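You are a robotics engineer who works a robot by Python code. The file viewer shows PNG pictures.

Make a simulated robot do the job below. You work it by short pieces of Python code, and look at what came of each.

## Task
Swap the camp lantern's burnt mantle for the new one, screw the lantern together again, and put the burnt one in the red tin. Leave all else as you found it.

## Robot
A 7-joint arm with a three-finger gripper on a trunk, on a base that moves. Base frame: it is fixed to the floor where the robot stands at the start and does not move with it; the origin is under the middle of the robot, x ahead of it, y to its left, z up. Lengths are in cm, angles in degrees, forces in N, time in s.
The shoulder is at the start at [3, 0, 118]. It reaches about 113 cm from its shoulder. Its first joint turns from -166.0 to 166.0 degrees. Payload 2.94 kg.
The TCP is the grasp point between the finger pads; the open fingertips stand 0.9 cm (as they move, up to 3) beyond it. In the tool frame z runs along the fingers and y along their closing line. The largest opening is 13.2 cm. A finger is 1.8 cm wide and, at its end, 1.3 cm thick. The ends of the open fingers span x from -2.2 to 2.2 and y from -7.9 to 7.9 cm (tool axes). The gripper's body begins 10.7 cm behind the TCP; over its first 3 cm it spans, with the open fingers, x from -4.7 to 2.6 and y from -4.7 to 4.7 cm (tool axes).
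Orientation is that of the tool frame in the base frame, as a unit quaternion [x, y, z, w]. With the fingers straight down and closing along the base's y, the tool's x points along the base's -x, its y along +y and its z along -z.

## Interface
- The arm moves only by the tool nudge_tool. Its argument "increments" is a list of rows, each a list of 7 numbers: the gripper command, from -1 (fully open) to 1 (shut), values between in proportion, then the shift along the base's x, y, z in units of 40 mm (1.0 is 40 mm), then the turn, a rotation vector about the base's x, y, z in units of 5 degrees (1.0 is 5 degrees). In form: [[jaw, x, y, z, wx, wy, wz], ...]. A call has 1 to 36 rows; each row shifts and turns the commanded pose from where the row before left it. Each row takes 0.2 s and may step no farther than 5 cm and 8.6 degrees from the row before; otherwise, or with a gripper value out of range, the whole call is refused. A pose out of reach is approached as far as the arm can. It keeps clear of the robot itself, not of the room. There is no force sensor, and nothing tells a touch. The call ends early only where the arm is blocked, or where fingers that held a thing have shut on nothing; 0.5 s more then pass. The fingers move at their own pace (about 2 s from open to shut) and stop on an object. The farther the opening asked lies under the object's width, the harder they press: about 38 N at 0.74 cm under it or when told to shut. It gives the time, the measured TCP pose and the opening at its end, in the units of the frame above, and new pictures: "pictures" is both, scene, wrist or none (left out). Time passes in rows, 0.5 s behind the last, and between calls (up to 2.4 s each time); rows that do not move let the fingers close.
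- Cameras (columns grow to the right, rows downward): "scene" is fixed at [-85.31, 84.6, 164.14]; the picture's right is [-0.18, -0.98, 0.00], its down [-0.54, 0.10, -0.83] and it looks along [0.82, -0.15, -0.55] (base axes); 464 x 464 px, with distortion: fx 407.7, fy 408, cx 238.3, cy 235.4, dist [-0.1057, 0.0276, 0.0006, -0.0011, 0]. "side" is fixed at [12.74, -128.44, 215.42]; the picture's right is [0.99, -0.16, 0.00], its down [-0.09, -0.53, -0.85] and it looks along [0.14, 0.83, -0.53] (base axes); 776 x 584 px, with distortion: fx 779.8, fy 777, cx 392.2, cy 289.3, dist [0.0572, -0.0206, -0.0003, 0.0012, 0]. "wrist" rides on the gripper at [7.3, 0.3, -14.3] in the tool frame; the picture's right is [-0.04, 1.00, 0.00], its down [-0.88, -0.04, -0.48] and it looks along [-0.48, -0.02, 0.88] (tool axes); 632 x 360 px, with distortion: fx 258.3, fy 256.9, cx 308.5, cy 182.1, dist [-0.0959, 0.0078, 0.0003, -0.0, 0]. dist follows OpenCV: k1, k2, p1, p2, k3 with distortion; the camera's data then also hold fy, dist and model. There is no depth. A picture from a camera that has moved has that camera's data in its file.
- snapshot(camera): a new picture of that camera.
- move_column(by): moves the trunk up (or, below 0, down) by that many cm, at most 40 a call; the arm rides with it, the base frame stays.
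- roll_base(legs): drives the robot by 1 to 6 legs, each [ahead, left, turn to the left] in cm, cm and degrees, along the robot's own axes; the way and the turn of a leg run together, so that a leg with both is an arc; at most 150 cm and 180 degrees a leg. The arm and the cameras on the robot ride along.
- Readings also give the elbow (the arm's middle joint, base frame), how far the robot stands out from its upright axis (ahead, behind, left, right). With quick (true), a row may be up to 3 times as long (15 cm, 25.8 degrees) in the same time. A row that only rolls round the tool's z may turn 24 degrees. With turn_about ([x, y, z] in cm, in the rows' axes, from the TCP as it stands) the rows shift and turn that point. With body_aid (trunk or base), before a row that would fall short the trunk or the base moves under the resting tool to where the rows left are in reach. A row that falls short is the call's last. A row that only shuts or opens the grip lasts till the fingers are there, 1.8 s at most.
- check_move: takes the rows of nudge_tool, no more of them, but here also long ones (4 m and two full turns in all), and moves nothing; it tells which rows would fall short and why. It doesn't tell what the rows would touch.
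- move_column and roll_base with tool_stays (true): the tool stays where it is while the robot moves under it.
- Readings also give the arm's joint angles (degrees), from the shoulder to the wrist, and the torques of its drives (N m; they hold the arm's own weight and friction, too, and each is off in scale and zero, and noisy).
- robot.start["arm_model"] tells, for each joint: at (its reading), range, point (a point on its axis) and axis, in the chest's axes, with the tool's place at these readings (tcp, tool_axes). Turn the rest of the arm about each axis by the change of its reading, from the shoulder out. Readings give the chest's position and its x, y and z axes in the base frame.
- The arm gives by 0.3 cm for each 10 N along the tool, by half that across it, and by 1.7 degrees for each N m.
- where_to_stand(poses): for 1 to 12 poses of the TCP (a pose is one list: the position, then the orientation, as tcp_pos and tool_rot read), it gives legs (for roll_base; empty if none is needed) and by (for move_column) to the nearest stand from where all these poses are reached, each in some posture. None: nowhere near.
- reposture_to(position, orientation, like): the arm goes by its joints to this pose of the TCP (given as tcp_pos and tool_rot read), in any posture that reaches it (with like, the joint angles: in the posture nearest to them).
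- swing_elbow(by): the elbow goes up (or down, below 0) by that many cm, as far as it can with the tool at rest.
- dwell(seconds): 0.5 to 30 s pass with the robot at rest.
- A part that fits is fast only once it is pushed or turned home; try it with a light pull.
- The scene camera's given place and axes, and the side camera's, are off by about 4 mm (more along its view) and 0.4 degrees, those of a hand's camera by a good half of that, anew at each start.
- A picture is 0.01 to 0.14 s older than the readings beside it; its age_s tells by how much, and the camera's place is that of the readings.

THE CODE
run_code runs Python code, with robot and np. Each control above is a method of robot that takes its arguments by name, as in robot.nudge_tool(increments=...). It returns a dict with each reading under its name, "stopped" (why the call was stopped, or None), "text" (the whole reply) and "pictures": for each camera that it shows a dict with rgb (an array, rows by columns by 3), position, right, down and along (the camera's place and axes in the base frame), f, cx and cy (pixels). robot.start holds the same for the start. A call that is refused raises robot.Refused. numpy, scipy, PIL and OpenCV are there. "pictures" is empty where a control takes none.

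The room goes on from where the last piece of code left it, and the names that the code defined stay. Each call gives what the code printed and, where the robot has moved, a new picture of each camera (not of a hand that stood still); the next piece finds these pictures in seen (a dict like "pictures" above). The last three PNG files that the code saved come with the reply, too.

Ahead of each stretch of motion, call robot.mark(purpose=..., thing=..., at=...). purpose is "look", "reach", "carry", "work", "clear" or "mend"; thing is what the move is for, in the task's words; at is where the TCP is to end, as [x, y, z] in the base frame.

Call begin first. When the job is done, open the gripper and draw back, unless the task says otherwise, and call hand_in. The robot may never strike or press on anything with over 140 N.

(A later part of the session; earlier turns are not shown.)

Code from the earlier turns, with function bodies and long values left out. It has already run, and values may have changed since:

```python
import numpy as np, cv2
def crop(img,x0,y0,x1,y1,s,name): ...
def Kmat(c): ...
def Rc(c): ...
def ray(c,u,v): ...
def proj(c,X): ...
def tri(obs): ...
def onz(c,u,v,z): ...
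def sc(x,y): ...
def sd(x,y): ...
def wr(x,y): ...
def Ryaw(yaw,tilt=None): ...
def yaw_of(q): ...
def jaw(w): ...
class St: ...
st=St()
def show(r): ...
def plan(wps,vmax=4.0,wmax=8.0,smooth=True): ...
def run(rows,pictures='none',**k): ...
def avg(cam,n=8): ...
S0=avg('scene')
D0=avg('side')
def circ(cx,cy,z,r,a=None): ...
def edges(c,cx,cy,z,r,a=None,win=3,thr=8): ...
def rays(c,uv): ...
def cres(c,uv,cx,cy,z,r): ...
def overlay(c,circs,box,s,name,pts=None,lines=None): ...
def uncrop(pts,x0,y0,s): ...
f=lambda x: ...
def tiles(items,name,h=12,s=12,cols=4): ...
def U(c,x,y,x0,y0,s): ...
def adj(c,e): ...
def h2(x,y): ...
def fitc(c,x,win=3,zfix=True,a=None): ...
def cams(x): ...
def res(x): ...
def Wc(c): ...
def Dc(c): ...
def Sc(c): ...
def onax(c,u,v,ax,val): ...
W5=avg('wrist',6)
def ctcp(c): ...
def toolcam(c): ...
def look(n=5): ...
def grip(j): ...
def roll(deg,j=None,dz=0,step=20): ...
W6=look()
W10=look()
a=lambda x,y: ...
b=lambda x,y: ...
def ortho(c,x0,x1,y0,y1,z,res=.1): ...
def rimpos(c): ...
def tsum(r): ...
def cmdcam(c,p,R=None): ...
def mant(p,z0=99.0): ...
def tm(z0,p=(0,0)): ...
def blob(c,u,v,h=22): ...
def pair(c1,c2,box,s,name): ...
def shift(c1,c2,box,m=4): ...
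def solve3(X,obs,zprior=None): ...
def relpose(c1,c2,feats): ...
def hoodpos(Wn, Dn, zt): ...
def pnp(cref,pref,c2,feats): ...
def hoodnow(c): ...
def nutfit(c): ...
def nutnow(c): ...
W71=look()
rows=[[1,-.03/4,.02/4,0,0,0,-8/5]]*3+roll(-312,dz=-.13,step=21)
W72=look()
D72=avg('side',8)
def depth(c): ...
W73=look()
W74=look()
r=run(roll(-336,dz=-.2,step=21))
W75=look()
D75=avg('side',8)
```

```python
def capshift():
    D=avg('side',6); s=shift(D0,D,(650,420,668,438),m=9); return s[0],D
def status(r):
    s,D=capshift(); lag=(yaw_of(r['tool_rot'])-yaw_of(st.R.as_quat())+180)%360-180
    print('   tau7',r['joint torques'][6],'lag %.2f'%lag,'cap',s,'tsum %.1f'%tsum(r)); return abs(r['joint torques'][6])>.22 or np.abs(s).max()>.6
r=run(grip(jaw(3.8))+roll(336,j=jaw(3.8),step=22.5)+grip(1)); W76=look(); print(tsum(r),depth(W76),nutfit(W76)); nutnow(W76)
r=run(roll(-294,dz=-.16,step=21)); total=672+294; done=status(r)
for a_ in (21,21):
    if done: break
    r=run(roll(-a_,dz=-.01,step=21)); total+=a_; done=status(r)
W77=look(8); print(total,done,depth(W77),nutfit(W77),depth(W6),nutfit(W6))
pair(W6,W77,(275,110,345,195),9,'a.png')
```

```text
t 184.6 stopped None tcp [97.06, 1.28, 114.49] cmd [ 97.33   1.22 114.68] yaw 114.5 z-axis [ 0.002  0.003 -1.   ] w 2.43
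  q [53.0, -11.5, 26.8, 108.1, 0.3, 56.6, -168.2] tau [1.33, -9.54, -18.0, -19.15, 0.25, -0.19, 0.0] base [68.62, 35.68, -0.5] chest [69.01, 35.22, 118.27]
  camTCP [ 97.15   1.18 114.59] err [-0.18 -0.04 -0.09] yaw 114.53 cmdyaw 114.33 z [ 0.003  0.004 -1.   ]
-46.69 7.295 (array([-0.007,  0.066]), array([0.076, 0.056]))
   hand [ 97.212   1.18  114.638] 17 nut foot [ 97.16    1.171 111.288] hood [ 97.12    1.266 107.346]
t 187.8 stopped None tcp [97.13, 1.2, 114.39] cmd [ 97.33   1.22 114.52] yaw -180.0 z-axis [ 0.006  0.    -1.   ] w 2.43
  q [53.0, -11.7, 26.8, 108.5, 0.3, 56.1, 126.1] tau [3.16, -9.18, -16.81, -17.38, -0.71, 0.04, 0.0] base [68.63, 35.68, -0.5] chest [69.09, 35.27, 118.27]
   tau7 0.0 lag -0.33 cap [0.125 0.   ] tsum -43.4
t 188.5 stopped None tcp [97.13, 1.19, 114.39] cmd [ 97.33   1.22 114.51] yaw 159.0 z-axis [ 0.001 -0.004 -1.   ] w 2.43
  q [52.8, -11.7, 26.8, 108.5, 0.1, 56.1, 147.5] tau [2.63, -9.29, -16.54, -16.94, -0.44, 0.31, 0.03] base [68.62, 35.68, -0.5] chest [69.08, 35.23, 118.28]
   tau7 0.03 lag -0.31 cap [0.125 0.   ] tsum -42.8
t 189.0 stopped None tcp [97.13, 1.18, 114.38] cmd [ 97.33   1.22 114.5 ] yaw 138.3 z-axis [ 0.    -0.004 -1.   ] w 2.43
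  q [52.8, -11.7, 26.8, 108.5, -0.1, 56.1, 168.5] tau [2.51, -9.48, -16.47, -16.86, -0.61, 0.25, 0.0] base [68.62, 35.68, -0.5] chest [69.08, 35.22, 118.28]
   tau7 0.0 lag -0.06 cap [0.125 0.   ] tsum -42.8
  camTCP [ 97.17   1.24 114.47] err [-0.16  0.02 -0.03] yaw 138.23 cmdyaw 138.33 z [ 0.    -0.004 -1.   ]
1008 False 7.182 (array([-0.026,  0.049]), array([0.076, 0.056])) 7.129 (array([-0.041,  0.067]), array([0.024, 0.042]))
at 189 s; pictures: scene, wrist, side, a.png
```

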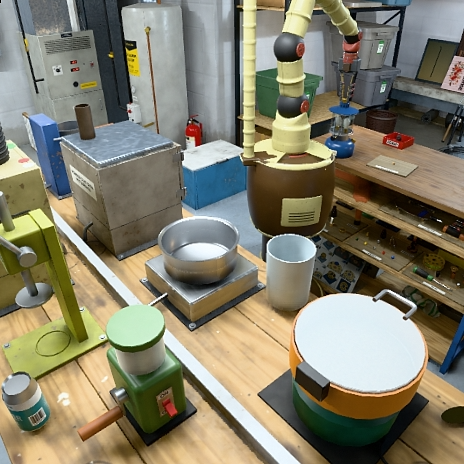

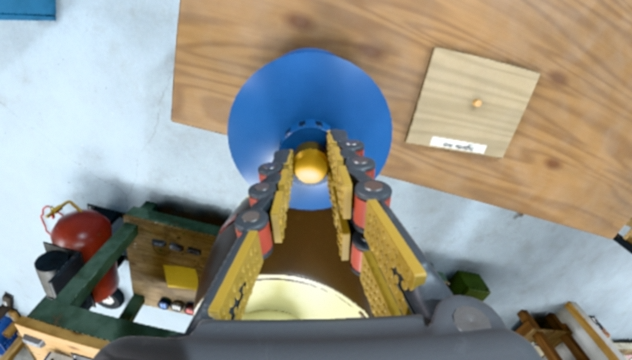

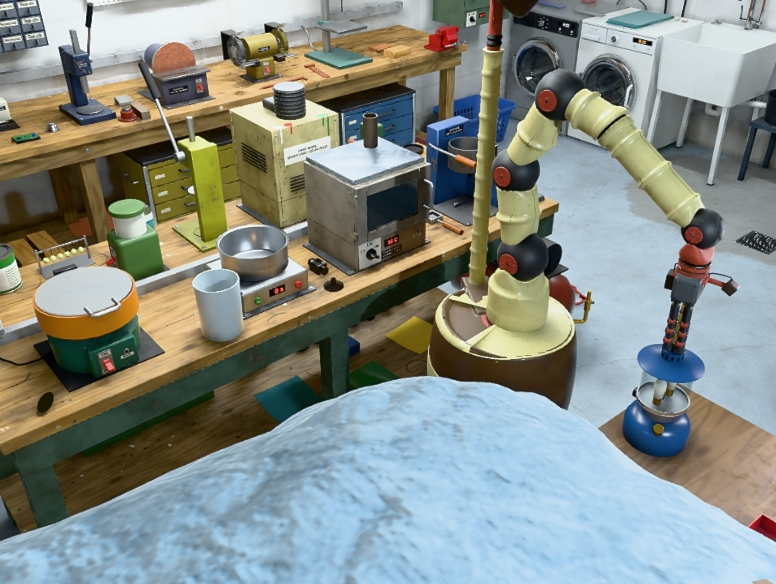

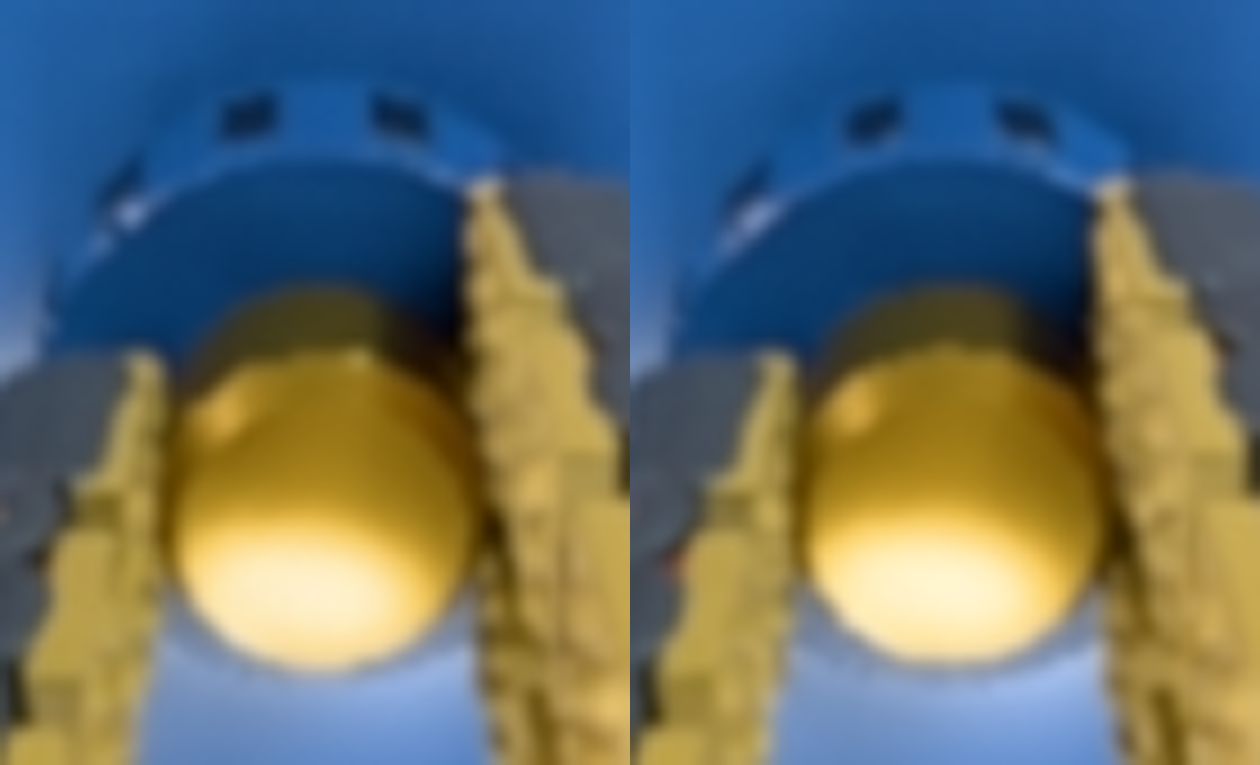

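```python
r=run([[1,0,0,.07/4,0,0,0]]+grip(jaw(3.8))+roll(225,j=jaw(3.8),step=22.5)+grip(1)); status(r)
for i in range(14):
    r=run(roll(-16,dz=-.08 if i==0 else -.007,step=16)); total+=16; print('  total',total); done=status(r)
    if done or r['stopped']: break
W78=look(8); D78=avg('side',10); pair(D0,D78,(618,330,712,460),7,'a.png')
```

```text
t 193.5 stopped None tcp [97.12, 1.24, 114.36] cmd [ 97.33   1.22 114.57] yaw 3.3 z-axis [-0.002  0.004 -1.   ] w 2.5
  q [52.9, -11.3, 26.6, 108.3, 0.2, 56.5, -56.9] tau [3.2, -10.51, -18.7, -19.47, -0.38, -0.26, -0.03] base [68.62, 35.68, -0.5] chest [69.07, 35.25, 118.27]
   tau7 -0.03 lag -0.01 cap [0.125 0.   ] tsum -48.7
t 194.1 stopped None tcp [97.12, 1.24, 114.35] cmd [ 97.33   1.22 114.49] yaw -12.5 z-axis [-0.002  0.004 -1.   ] w 2.5
  q [52.9, -11.3, 26.6, 108.3, 0.2, 56.5, -41.1] tau [2.28, -9.7, -17.17, -17.19, -0.49, 0.04, 0.01] base [68.62, 35.68, -0.5] chest [69.07, 35.21, 118.28]
  total 1024
   tau7 0.01 lag 0.15 cap [0.125 0.   ] tsum -44.1
t 194.8 stopped None tcp [97.11, 1.23, 114.35] cmd [ 97.33   1.22 114.48] yaw -28.7 z-axis [ 0.001  0.004 -1.   ] w 2.5
  q [52.8, -11.2, 26.7, 108.3, 0.2, 56.4, -24.9] tau [0.68, -8.83, -17.25, -18.27, 0.18, -0.16, -0.04] base [68.62, 35.67, -0.5] chest [68.92, 35.05, 118.27]
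  total 1040
   tau7 -0.04 lag -0.04 cap [0.125 0.   ] tsum -44.3
t 195.4 stopped None tcp [97.1, 1.22, 114.34] cmd [ 97.33   1.22 114.48] yaw -44.9 z-axis [ 0.002  0.004 -1.   ] w 2.5
  q [53.0, -11.4, 26.7, 108.4, 0.3, 56.3, -8.9] tau [1.39, -9.41, -16.41, -16.67, -0.11, 0.24, -0.01] base [68.62, 35.68, -0.5] chest [68.97, 35.05, 118.27]
  total 1056
   tau7 -0.01 lag -0.25 cap [0.125 0.   ] tsum -42.5
t 196.0 stopped None tcp [97.09, 1.21, 114.34] cmd [ 97.33   1.22 114.47] yaw -60.9 z-axis [ 0.004  0.002 -1.   ] w 2.5
  q [53.0, -11.3, 26.7, 108.3, 0.4, 56.3, 7.2] tau [0.8, -8.58, -16.76, -18.09, 0.46, -0.13, -0.02] base [68.62, 35.68, -0.5] chest [68.92, 35.06, 118.27]
  total 1072
   tau7 -0.02 lag -0.26 cap [0.125 0.   ] tsum -43.4
t 196.6 stopped None tcp [97.07, 1.22, 114.33] cmd [ 97.33   1.22 114.46] yaw -76.6 z-axis [ 0.005 -0.004 -1.   ] w 2.5
  q [53.0, -11.6, 26.7, 108.6, 0.3, 55.9, 22.8] tau [2.16, -8.86, -16.3, -17.17, 0.03, 0.4, 0.12] base [68.62, 35.68, -0.5] chest [68.95, 35.06, 118.26]
  total 1088
   tau7 0.12 lag 0.07 cap [0.125 0.   ] tsum -42.3
t 197.1 stopped None tcp [97.15, 1.2, 114.28] cmd [ 97.33   1.22 114.45] yaw -92.4 z-axis [ 0.006  0.003 -1.   ] w 2.5
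  q [53.1, -11.3, 26.7, 108.4, 0.5, 56.2, 38.4] tau [1.84, -8.7, -17.37, -18.93, 0.36, -0.47, 0.26] base [68.62, 35.68, -0.5] chest [68.92, 35.1, 118.26]
  total 1104
   tau7 0.26 lag 0.24 cap [0.125 0.   ] tsum -45.0
  camTCP [ 97.17   1.16 114.34] err [-0.16 -0.06 -0.12] yaw -92.35 cmdyaw -92.67 z [ 0.005  0.003 -1.   ]
at 197 s; pictures: scene, wrist, side, a.png
```

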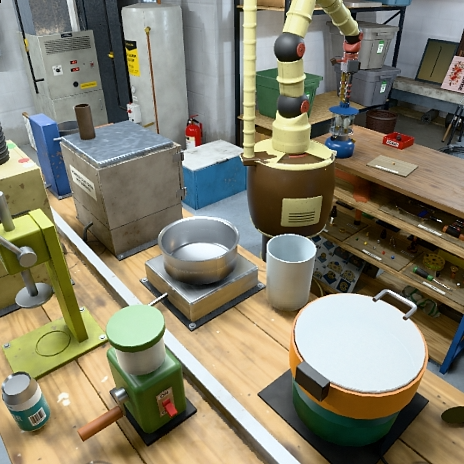

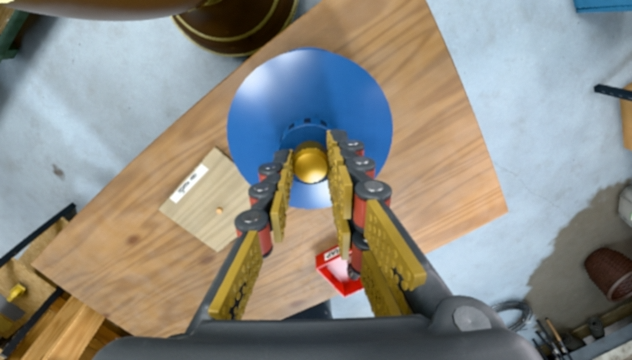

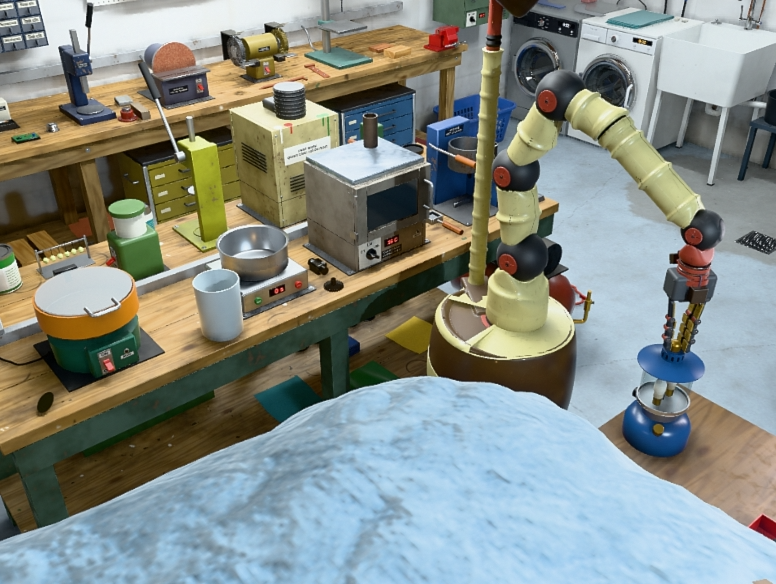

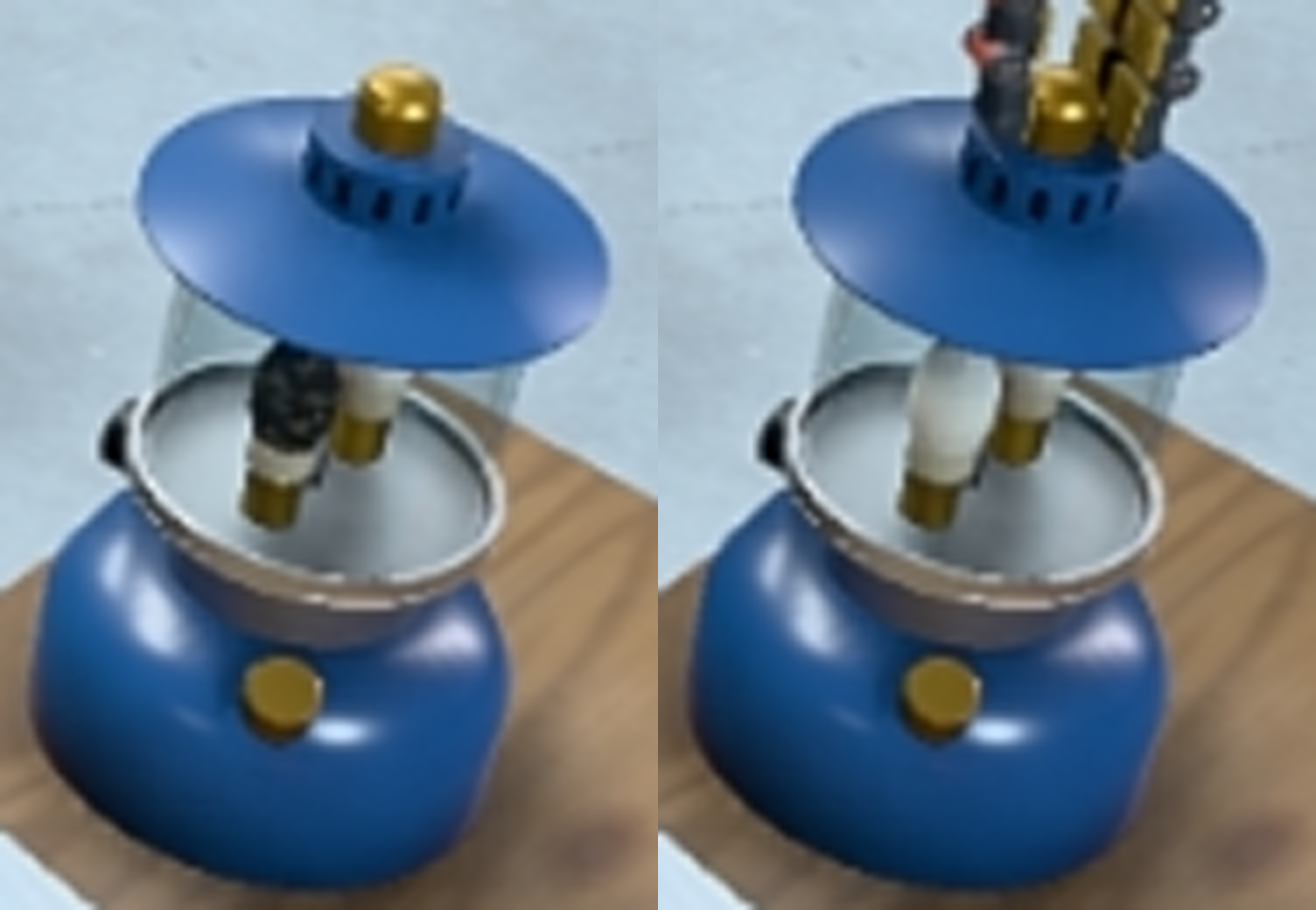

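```python
r=run(roll(-8,step=4)); total+=8; status(r); W79=look(); D79=avg('side',10)
print(shift(D0,D79,(670,338,680,353),m=2),hoodpos(W79,D79,107.346))
```

```text
t 197.9 stopped None tcp [97.13, 1.2, 114.27] cmd [ 97.33   1.22 114.45] yaw -100.4 z-axis [-0.004  0.002 -1.   ] w 2.44
  q [52.7, -11.2, 26.7, 108.3, -0.2, 56.4, 47.2] tau [1.44, -8.97, -17.57, -18.79, 0.86, -0.6, 0.2] base [68.62, 35.68, -0.5] chest [68.9, 35.09, 118.26]
   tau7 0.2 lag 0.28 cap [0.125 0.   ] tsum -45.3
  camTCP [ 97.16   1.12 114.41] err [-0.17 -0.1  -0.04] yaw -100.47 cmdyaw -100.67 z [-0.004  0.002 -1.   ]
(array([0.125, 0.   ]), 0.69) [ 97.195   1.225 107.346   7.223]
at 198 s; pictures: scene, wrist, side
```

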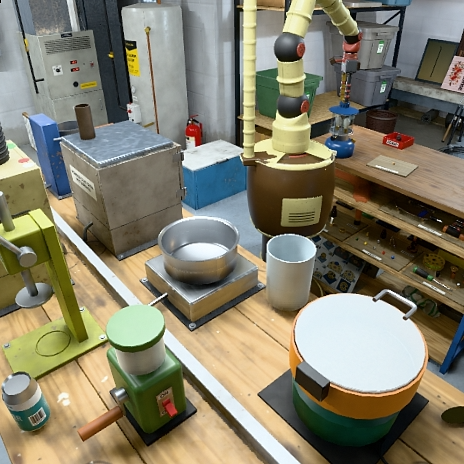

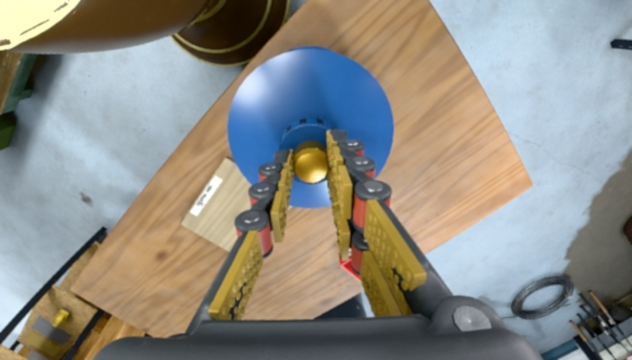

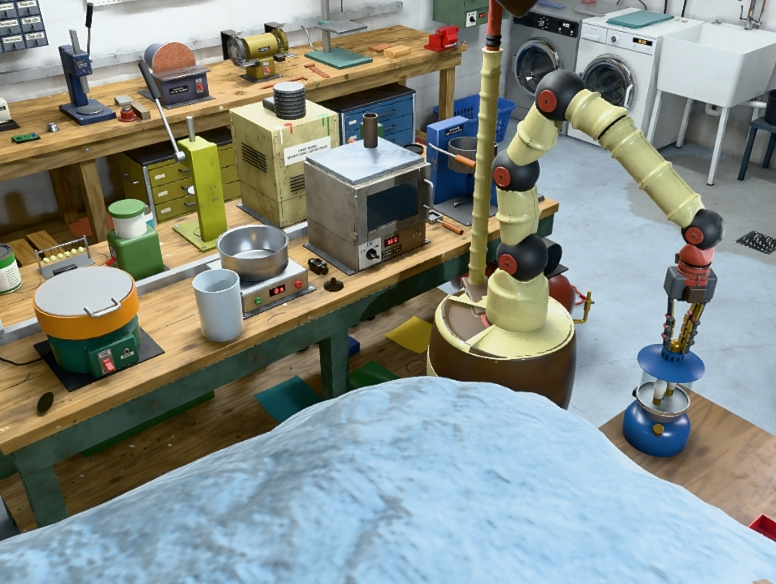

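```python
for i in range(4):
    r=run(roll(-14,step=7)); total+=14; print('  total',total); status(r); s,_=capshift()
    if abs(r['joint torques'][6])>.38 or np.abs(s).max()>.6 or r['stopped']: break
W80=look(); D80=avg('side',10); pair(D0,D80,(618,330,712,460),7,'a.png'); print(depth(W79),depth(W80),nutfit(W79),nutfit(W80))
```

```text
t 198.7 stopped None tcp [97.2, 1.42, 114.25] cmd [ 97.33   1.22 114.45] yaw -114.3 z-axis [-0.007  0.003 -1.   ] w 2.48
  q [52.6, -11.3, 26.7, 108.4, -0.2, 56.4, 61.3] tau [2.64, -8.79, -17.39, -19.32, 0.6, -0.94, 0.18] base [68.62, 35.68, -0.5] chest [68.93, 35.09, 118.26]
  total 1126
   tau7 0.18 lag 0.33 cap [0.125 0.   ] tsum -45.5
t 199.5 stopped None tcp [97.21, 1.4, 114.22] cmd [ 97.33   1.22 114.45] yaw -128.2 z-axis [-0.004  0.005 -1.   ] w 2.44
  q [52.8, -11.1, 26.7, 108.3, 0.1, 56.5, 74.8] tau [1.32, -9.51, -17.54, -18.58, 0.47, -0.61, 0.09] base [68.62, 35.68, -0.5] chest [68.93, 35.08, 118.27]
  total 1140
   tau7 0.09 lag 0.52 cap [0.125 0.   ] tsum -45.6
t 200.2 stopped None tcp [97.29, 1.38, 114.22] cmd [ 97.33   1.22 114.45] yaw -142.2 z-axis [ 0.006  0.    -1.   ] w 2.48
  q [53.0, -11.5, 26.7, 108.6, 0.5, 56.0, 88.3] tau [3.96, -10.37, -18.52, -19.23, -0.22, -0.26, 0.3] base [68.62, 35.68, -0.5] chest [69.07, 35.14, 118.21]
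  total 1154
   tau7 0.3 lag 0.48 cap [0.125 0.   ] tsum -48.1
t 200.9 stopped None tcp [97.29, 1.33, 114.22] cmd [ 97.33   1.22 114.45] yaw -156.0 z-axis [ 0.  0. -1.] w 2.52
  q [52.9, -11.5, 26.7, 108.5, 0.2, 56.1, 102.4] tau [2.16, -10.48, -18.27, -18.79, 0.15, 0.2, 0.34] base [68.62, 35.68, -0.5] chest [69.08, 35.1, 118.21]
  total 1168
   tau7 0.34 lag 0.68 cap [0. 0.] tsum -47.5
  camTCP [ 97.2    1.24 114.16] err [-0.13  0.02 -0.3 ] yaw -156.06 cmdyaw -156.67 z [ 0.002  0.001 -1.   ]
7.095 6.969 (array([0.044, 0.089]), array([0.122, 0.119])) (array([-0.116,  0.049]), array([-0.03 ,  0.061]))
at 201 s; pictures: scene, wrist, side, a.png
```

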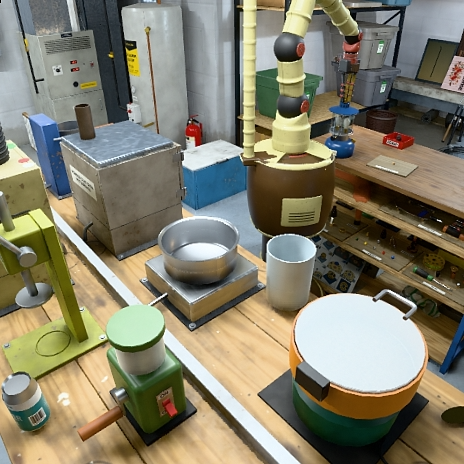

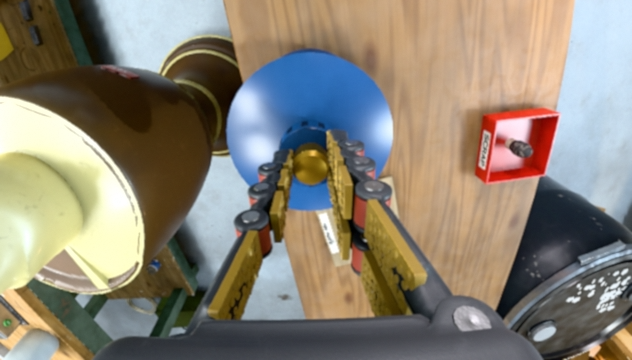

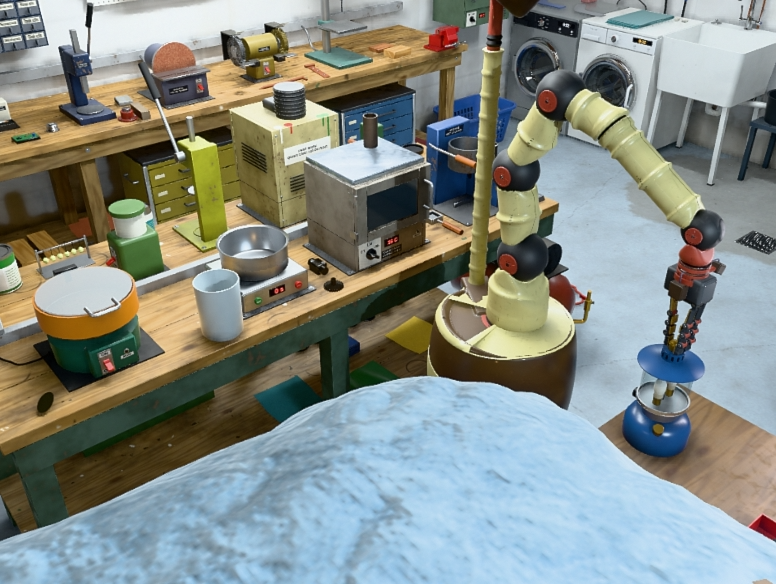

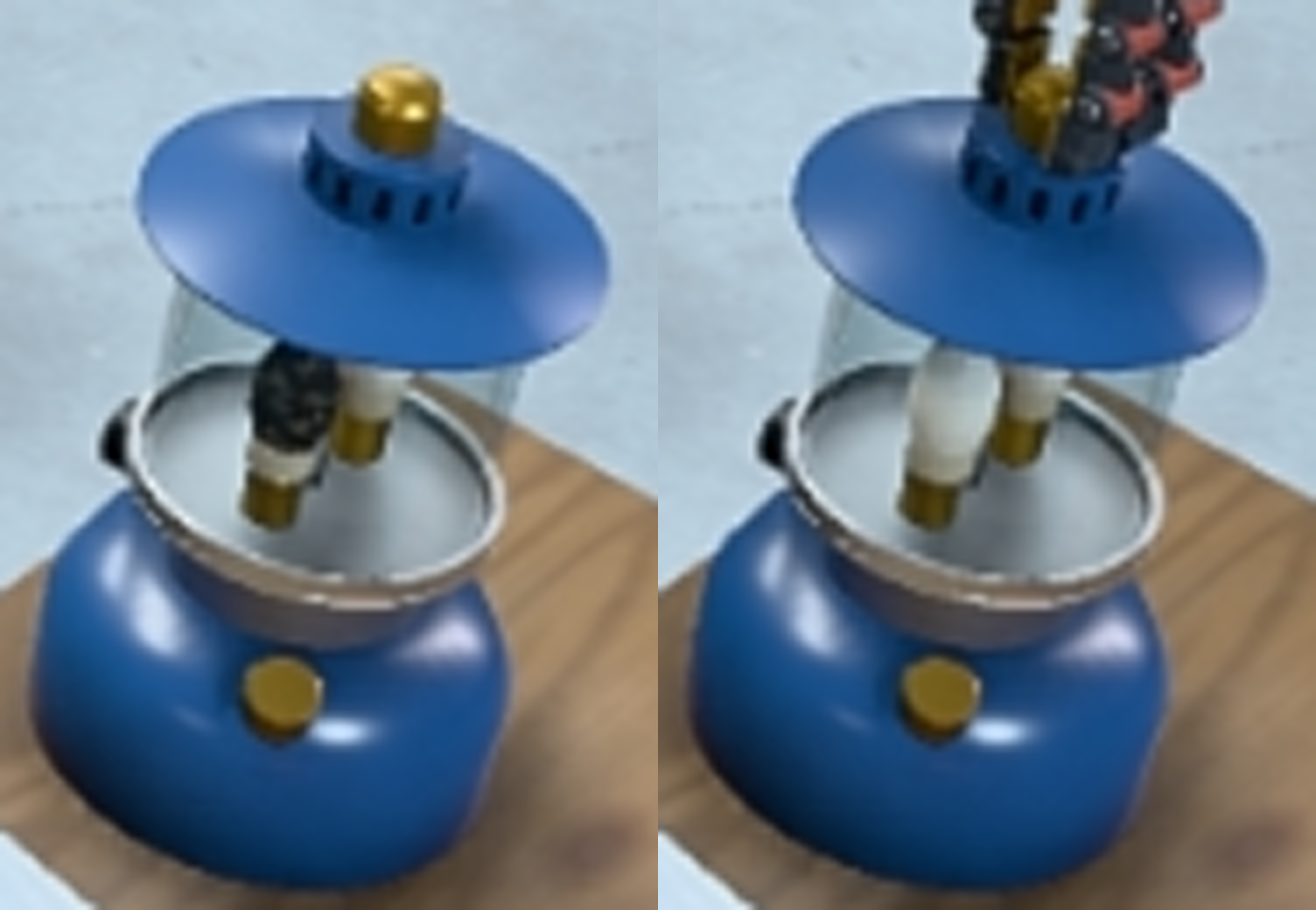

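```python
robot.mark(purpose='clear',thing="camp lantern",at=[90.5,10.4,127])
rows=grip(jaw(5)); st.j=jaw(5)
rows+=plan([((97.33,1.22,120),0,jaw(8)),((90.5,10.4,127),30,-1)],vmax=3.0)
r=run(rows); W81=look(8); D81=avg('side',12); S81=avg('scene',10)
print('nut',shift(D0,D81,(667,337,683,354),m=2),'hood',shift(D0,D81,(636,350,708,385),m=2),'tank',shift(D0,D81,(620,410,694,460),m=2),'card',shift(S0,S81,(364,165,420,180),m=2),'tin',shift(S0,S81,(381,138,416,151),m=2))
pair(D0,D81,(618,330,712,460),7,'a.png'); pair(S0,S81,(320,90,425,185),6,'b.png'); crop(W81['rgb'],120,40,520,330,3,'c.png')
```

```text
t 204.1 stopped stopped in row 10: the arm was blocked (arm near the robot's body); the commanded pose is now the measured one tcp [90.66, 10.01, 126.42] cmd [ 90.5  10.4 127. ] yaw -128.6 z-axis [ 0.005 -0.006 -1.   ] w 13.18
  q [52.8, -27.6, 18.7, 115.0, 0.1, 73.3, 75.2] tau [1.67, -2.26, -13.76, -21.1, 0.24, -0.2, 0.03] base [68.62, 35.67, -0.5] chest [68.89, 35.24, 118.19]
  camTCP [ 90.67  10.   126.63] err [ 0.17 -0.4  -0.37] yaw -128.61 cmdyaw -126.67 z [ 0.007 -0.007 -1.   ]
nut (array([0., 0.]), 0.98) hood (array([-0.125,  0.   ]), 0.93) tank (array([0., 0.]), 0.98) card (array([-0.125,  0.   ]), 0.98) tin (array([0., 0.]), 0.98)
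at 204 s; pictures: scene, wrist, side, a.png, b.png, c.png
```

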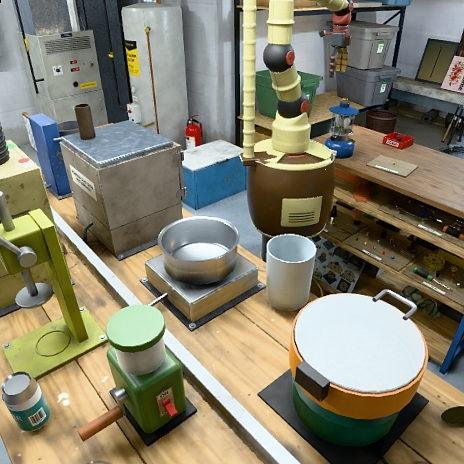

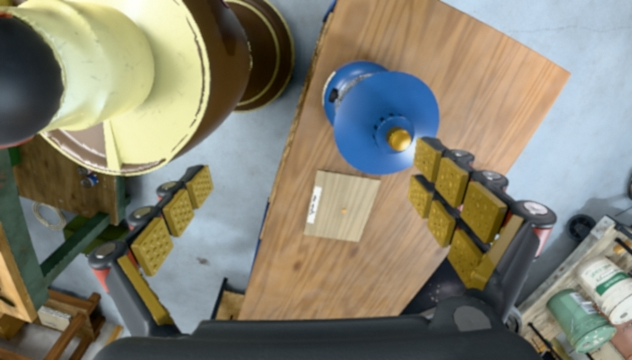

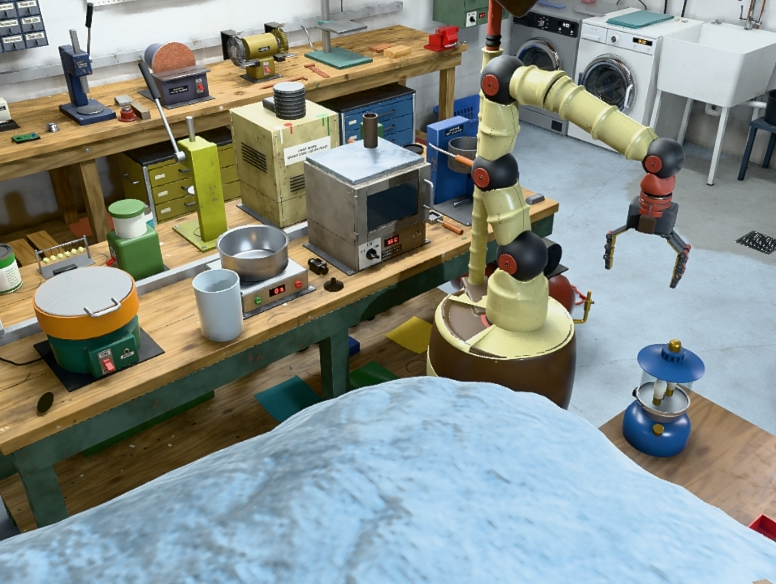

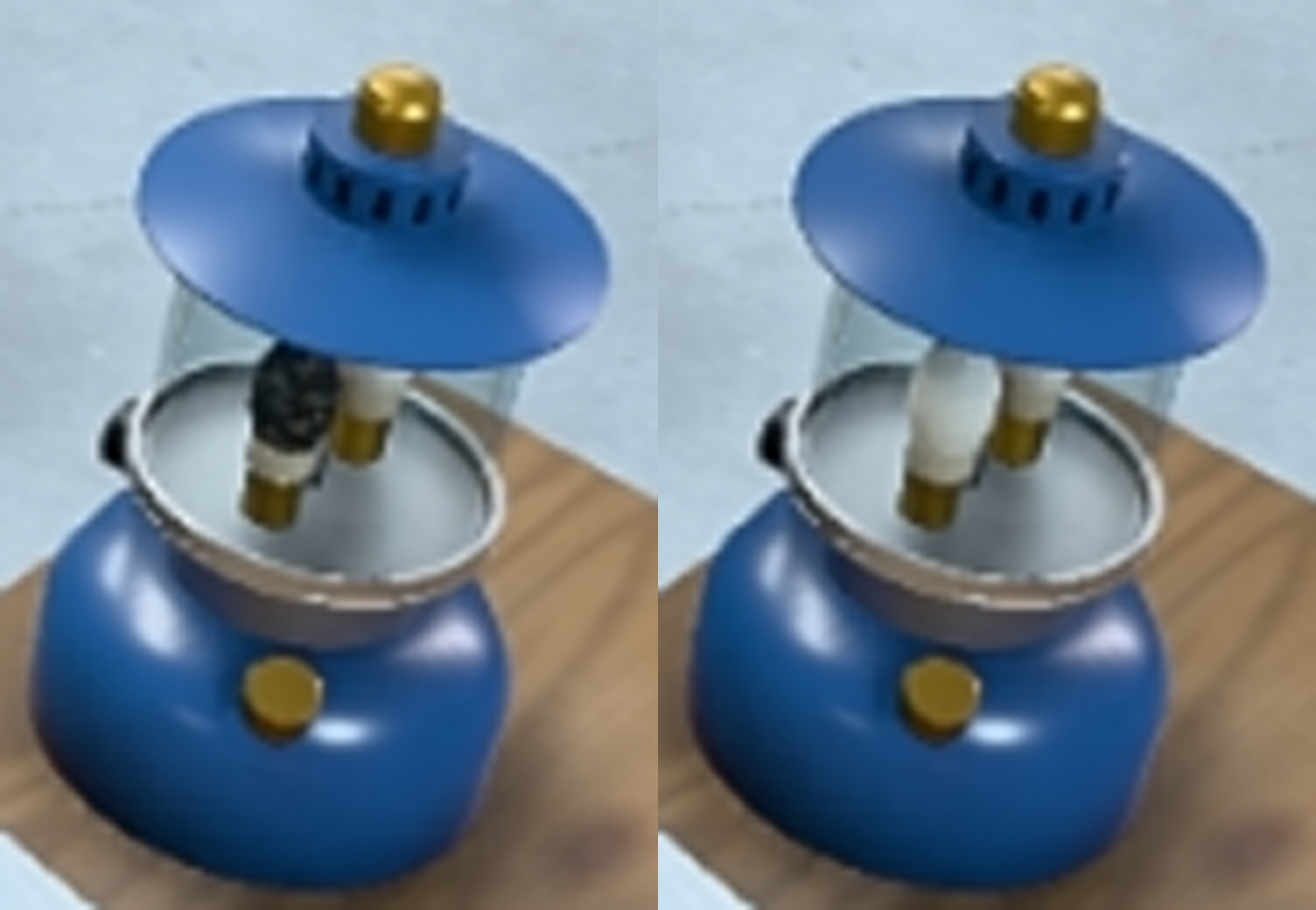

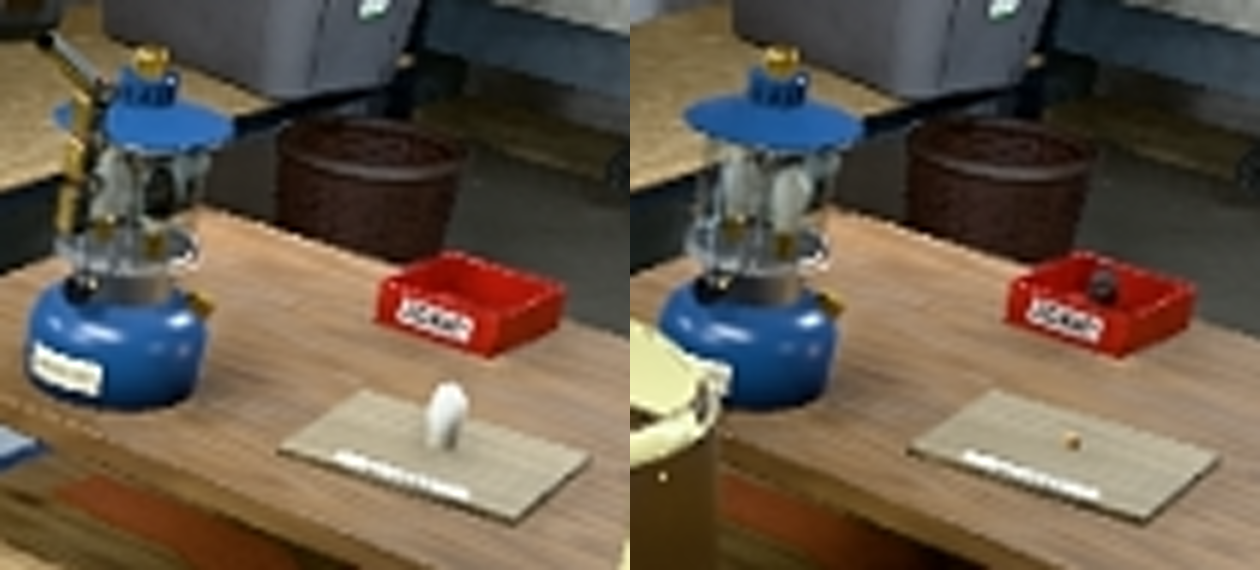

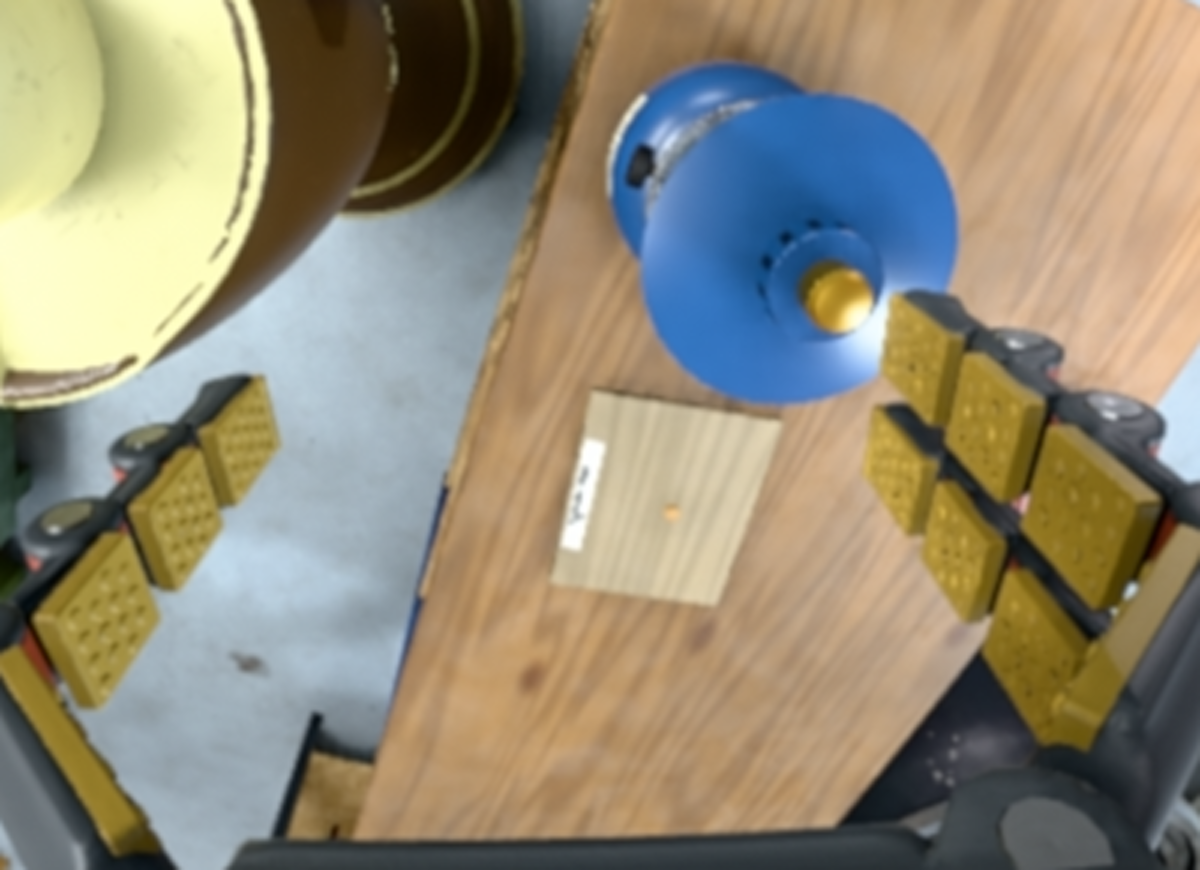

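Request:
hand_in()

```text
Handed in.
```

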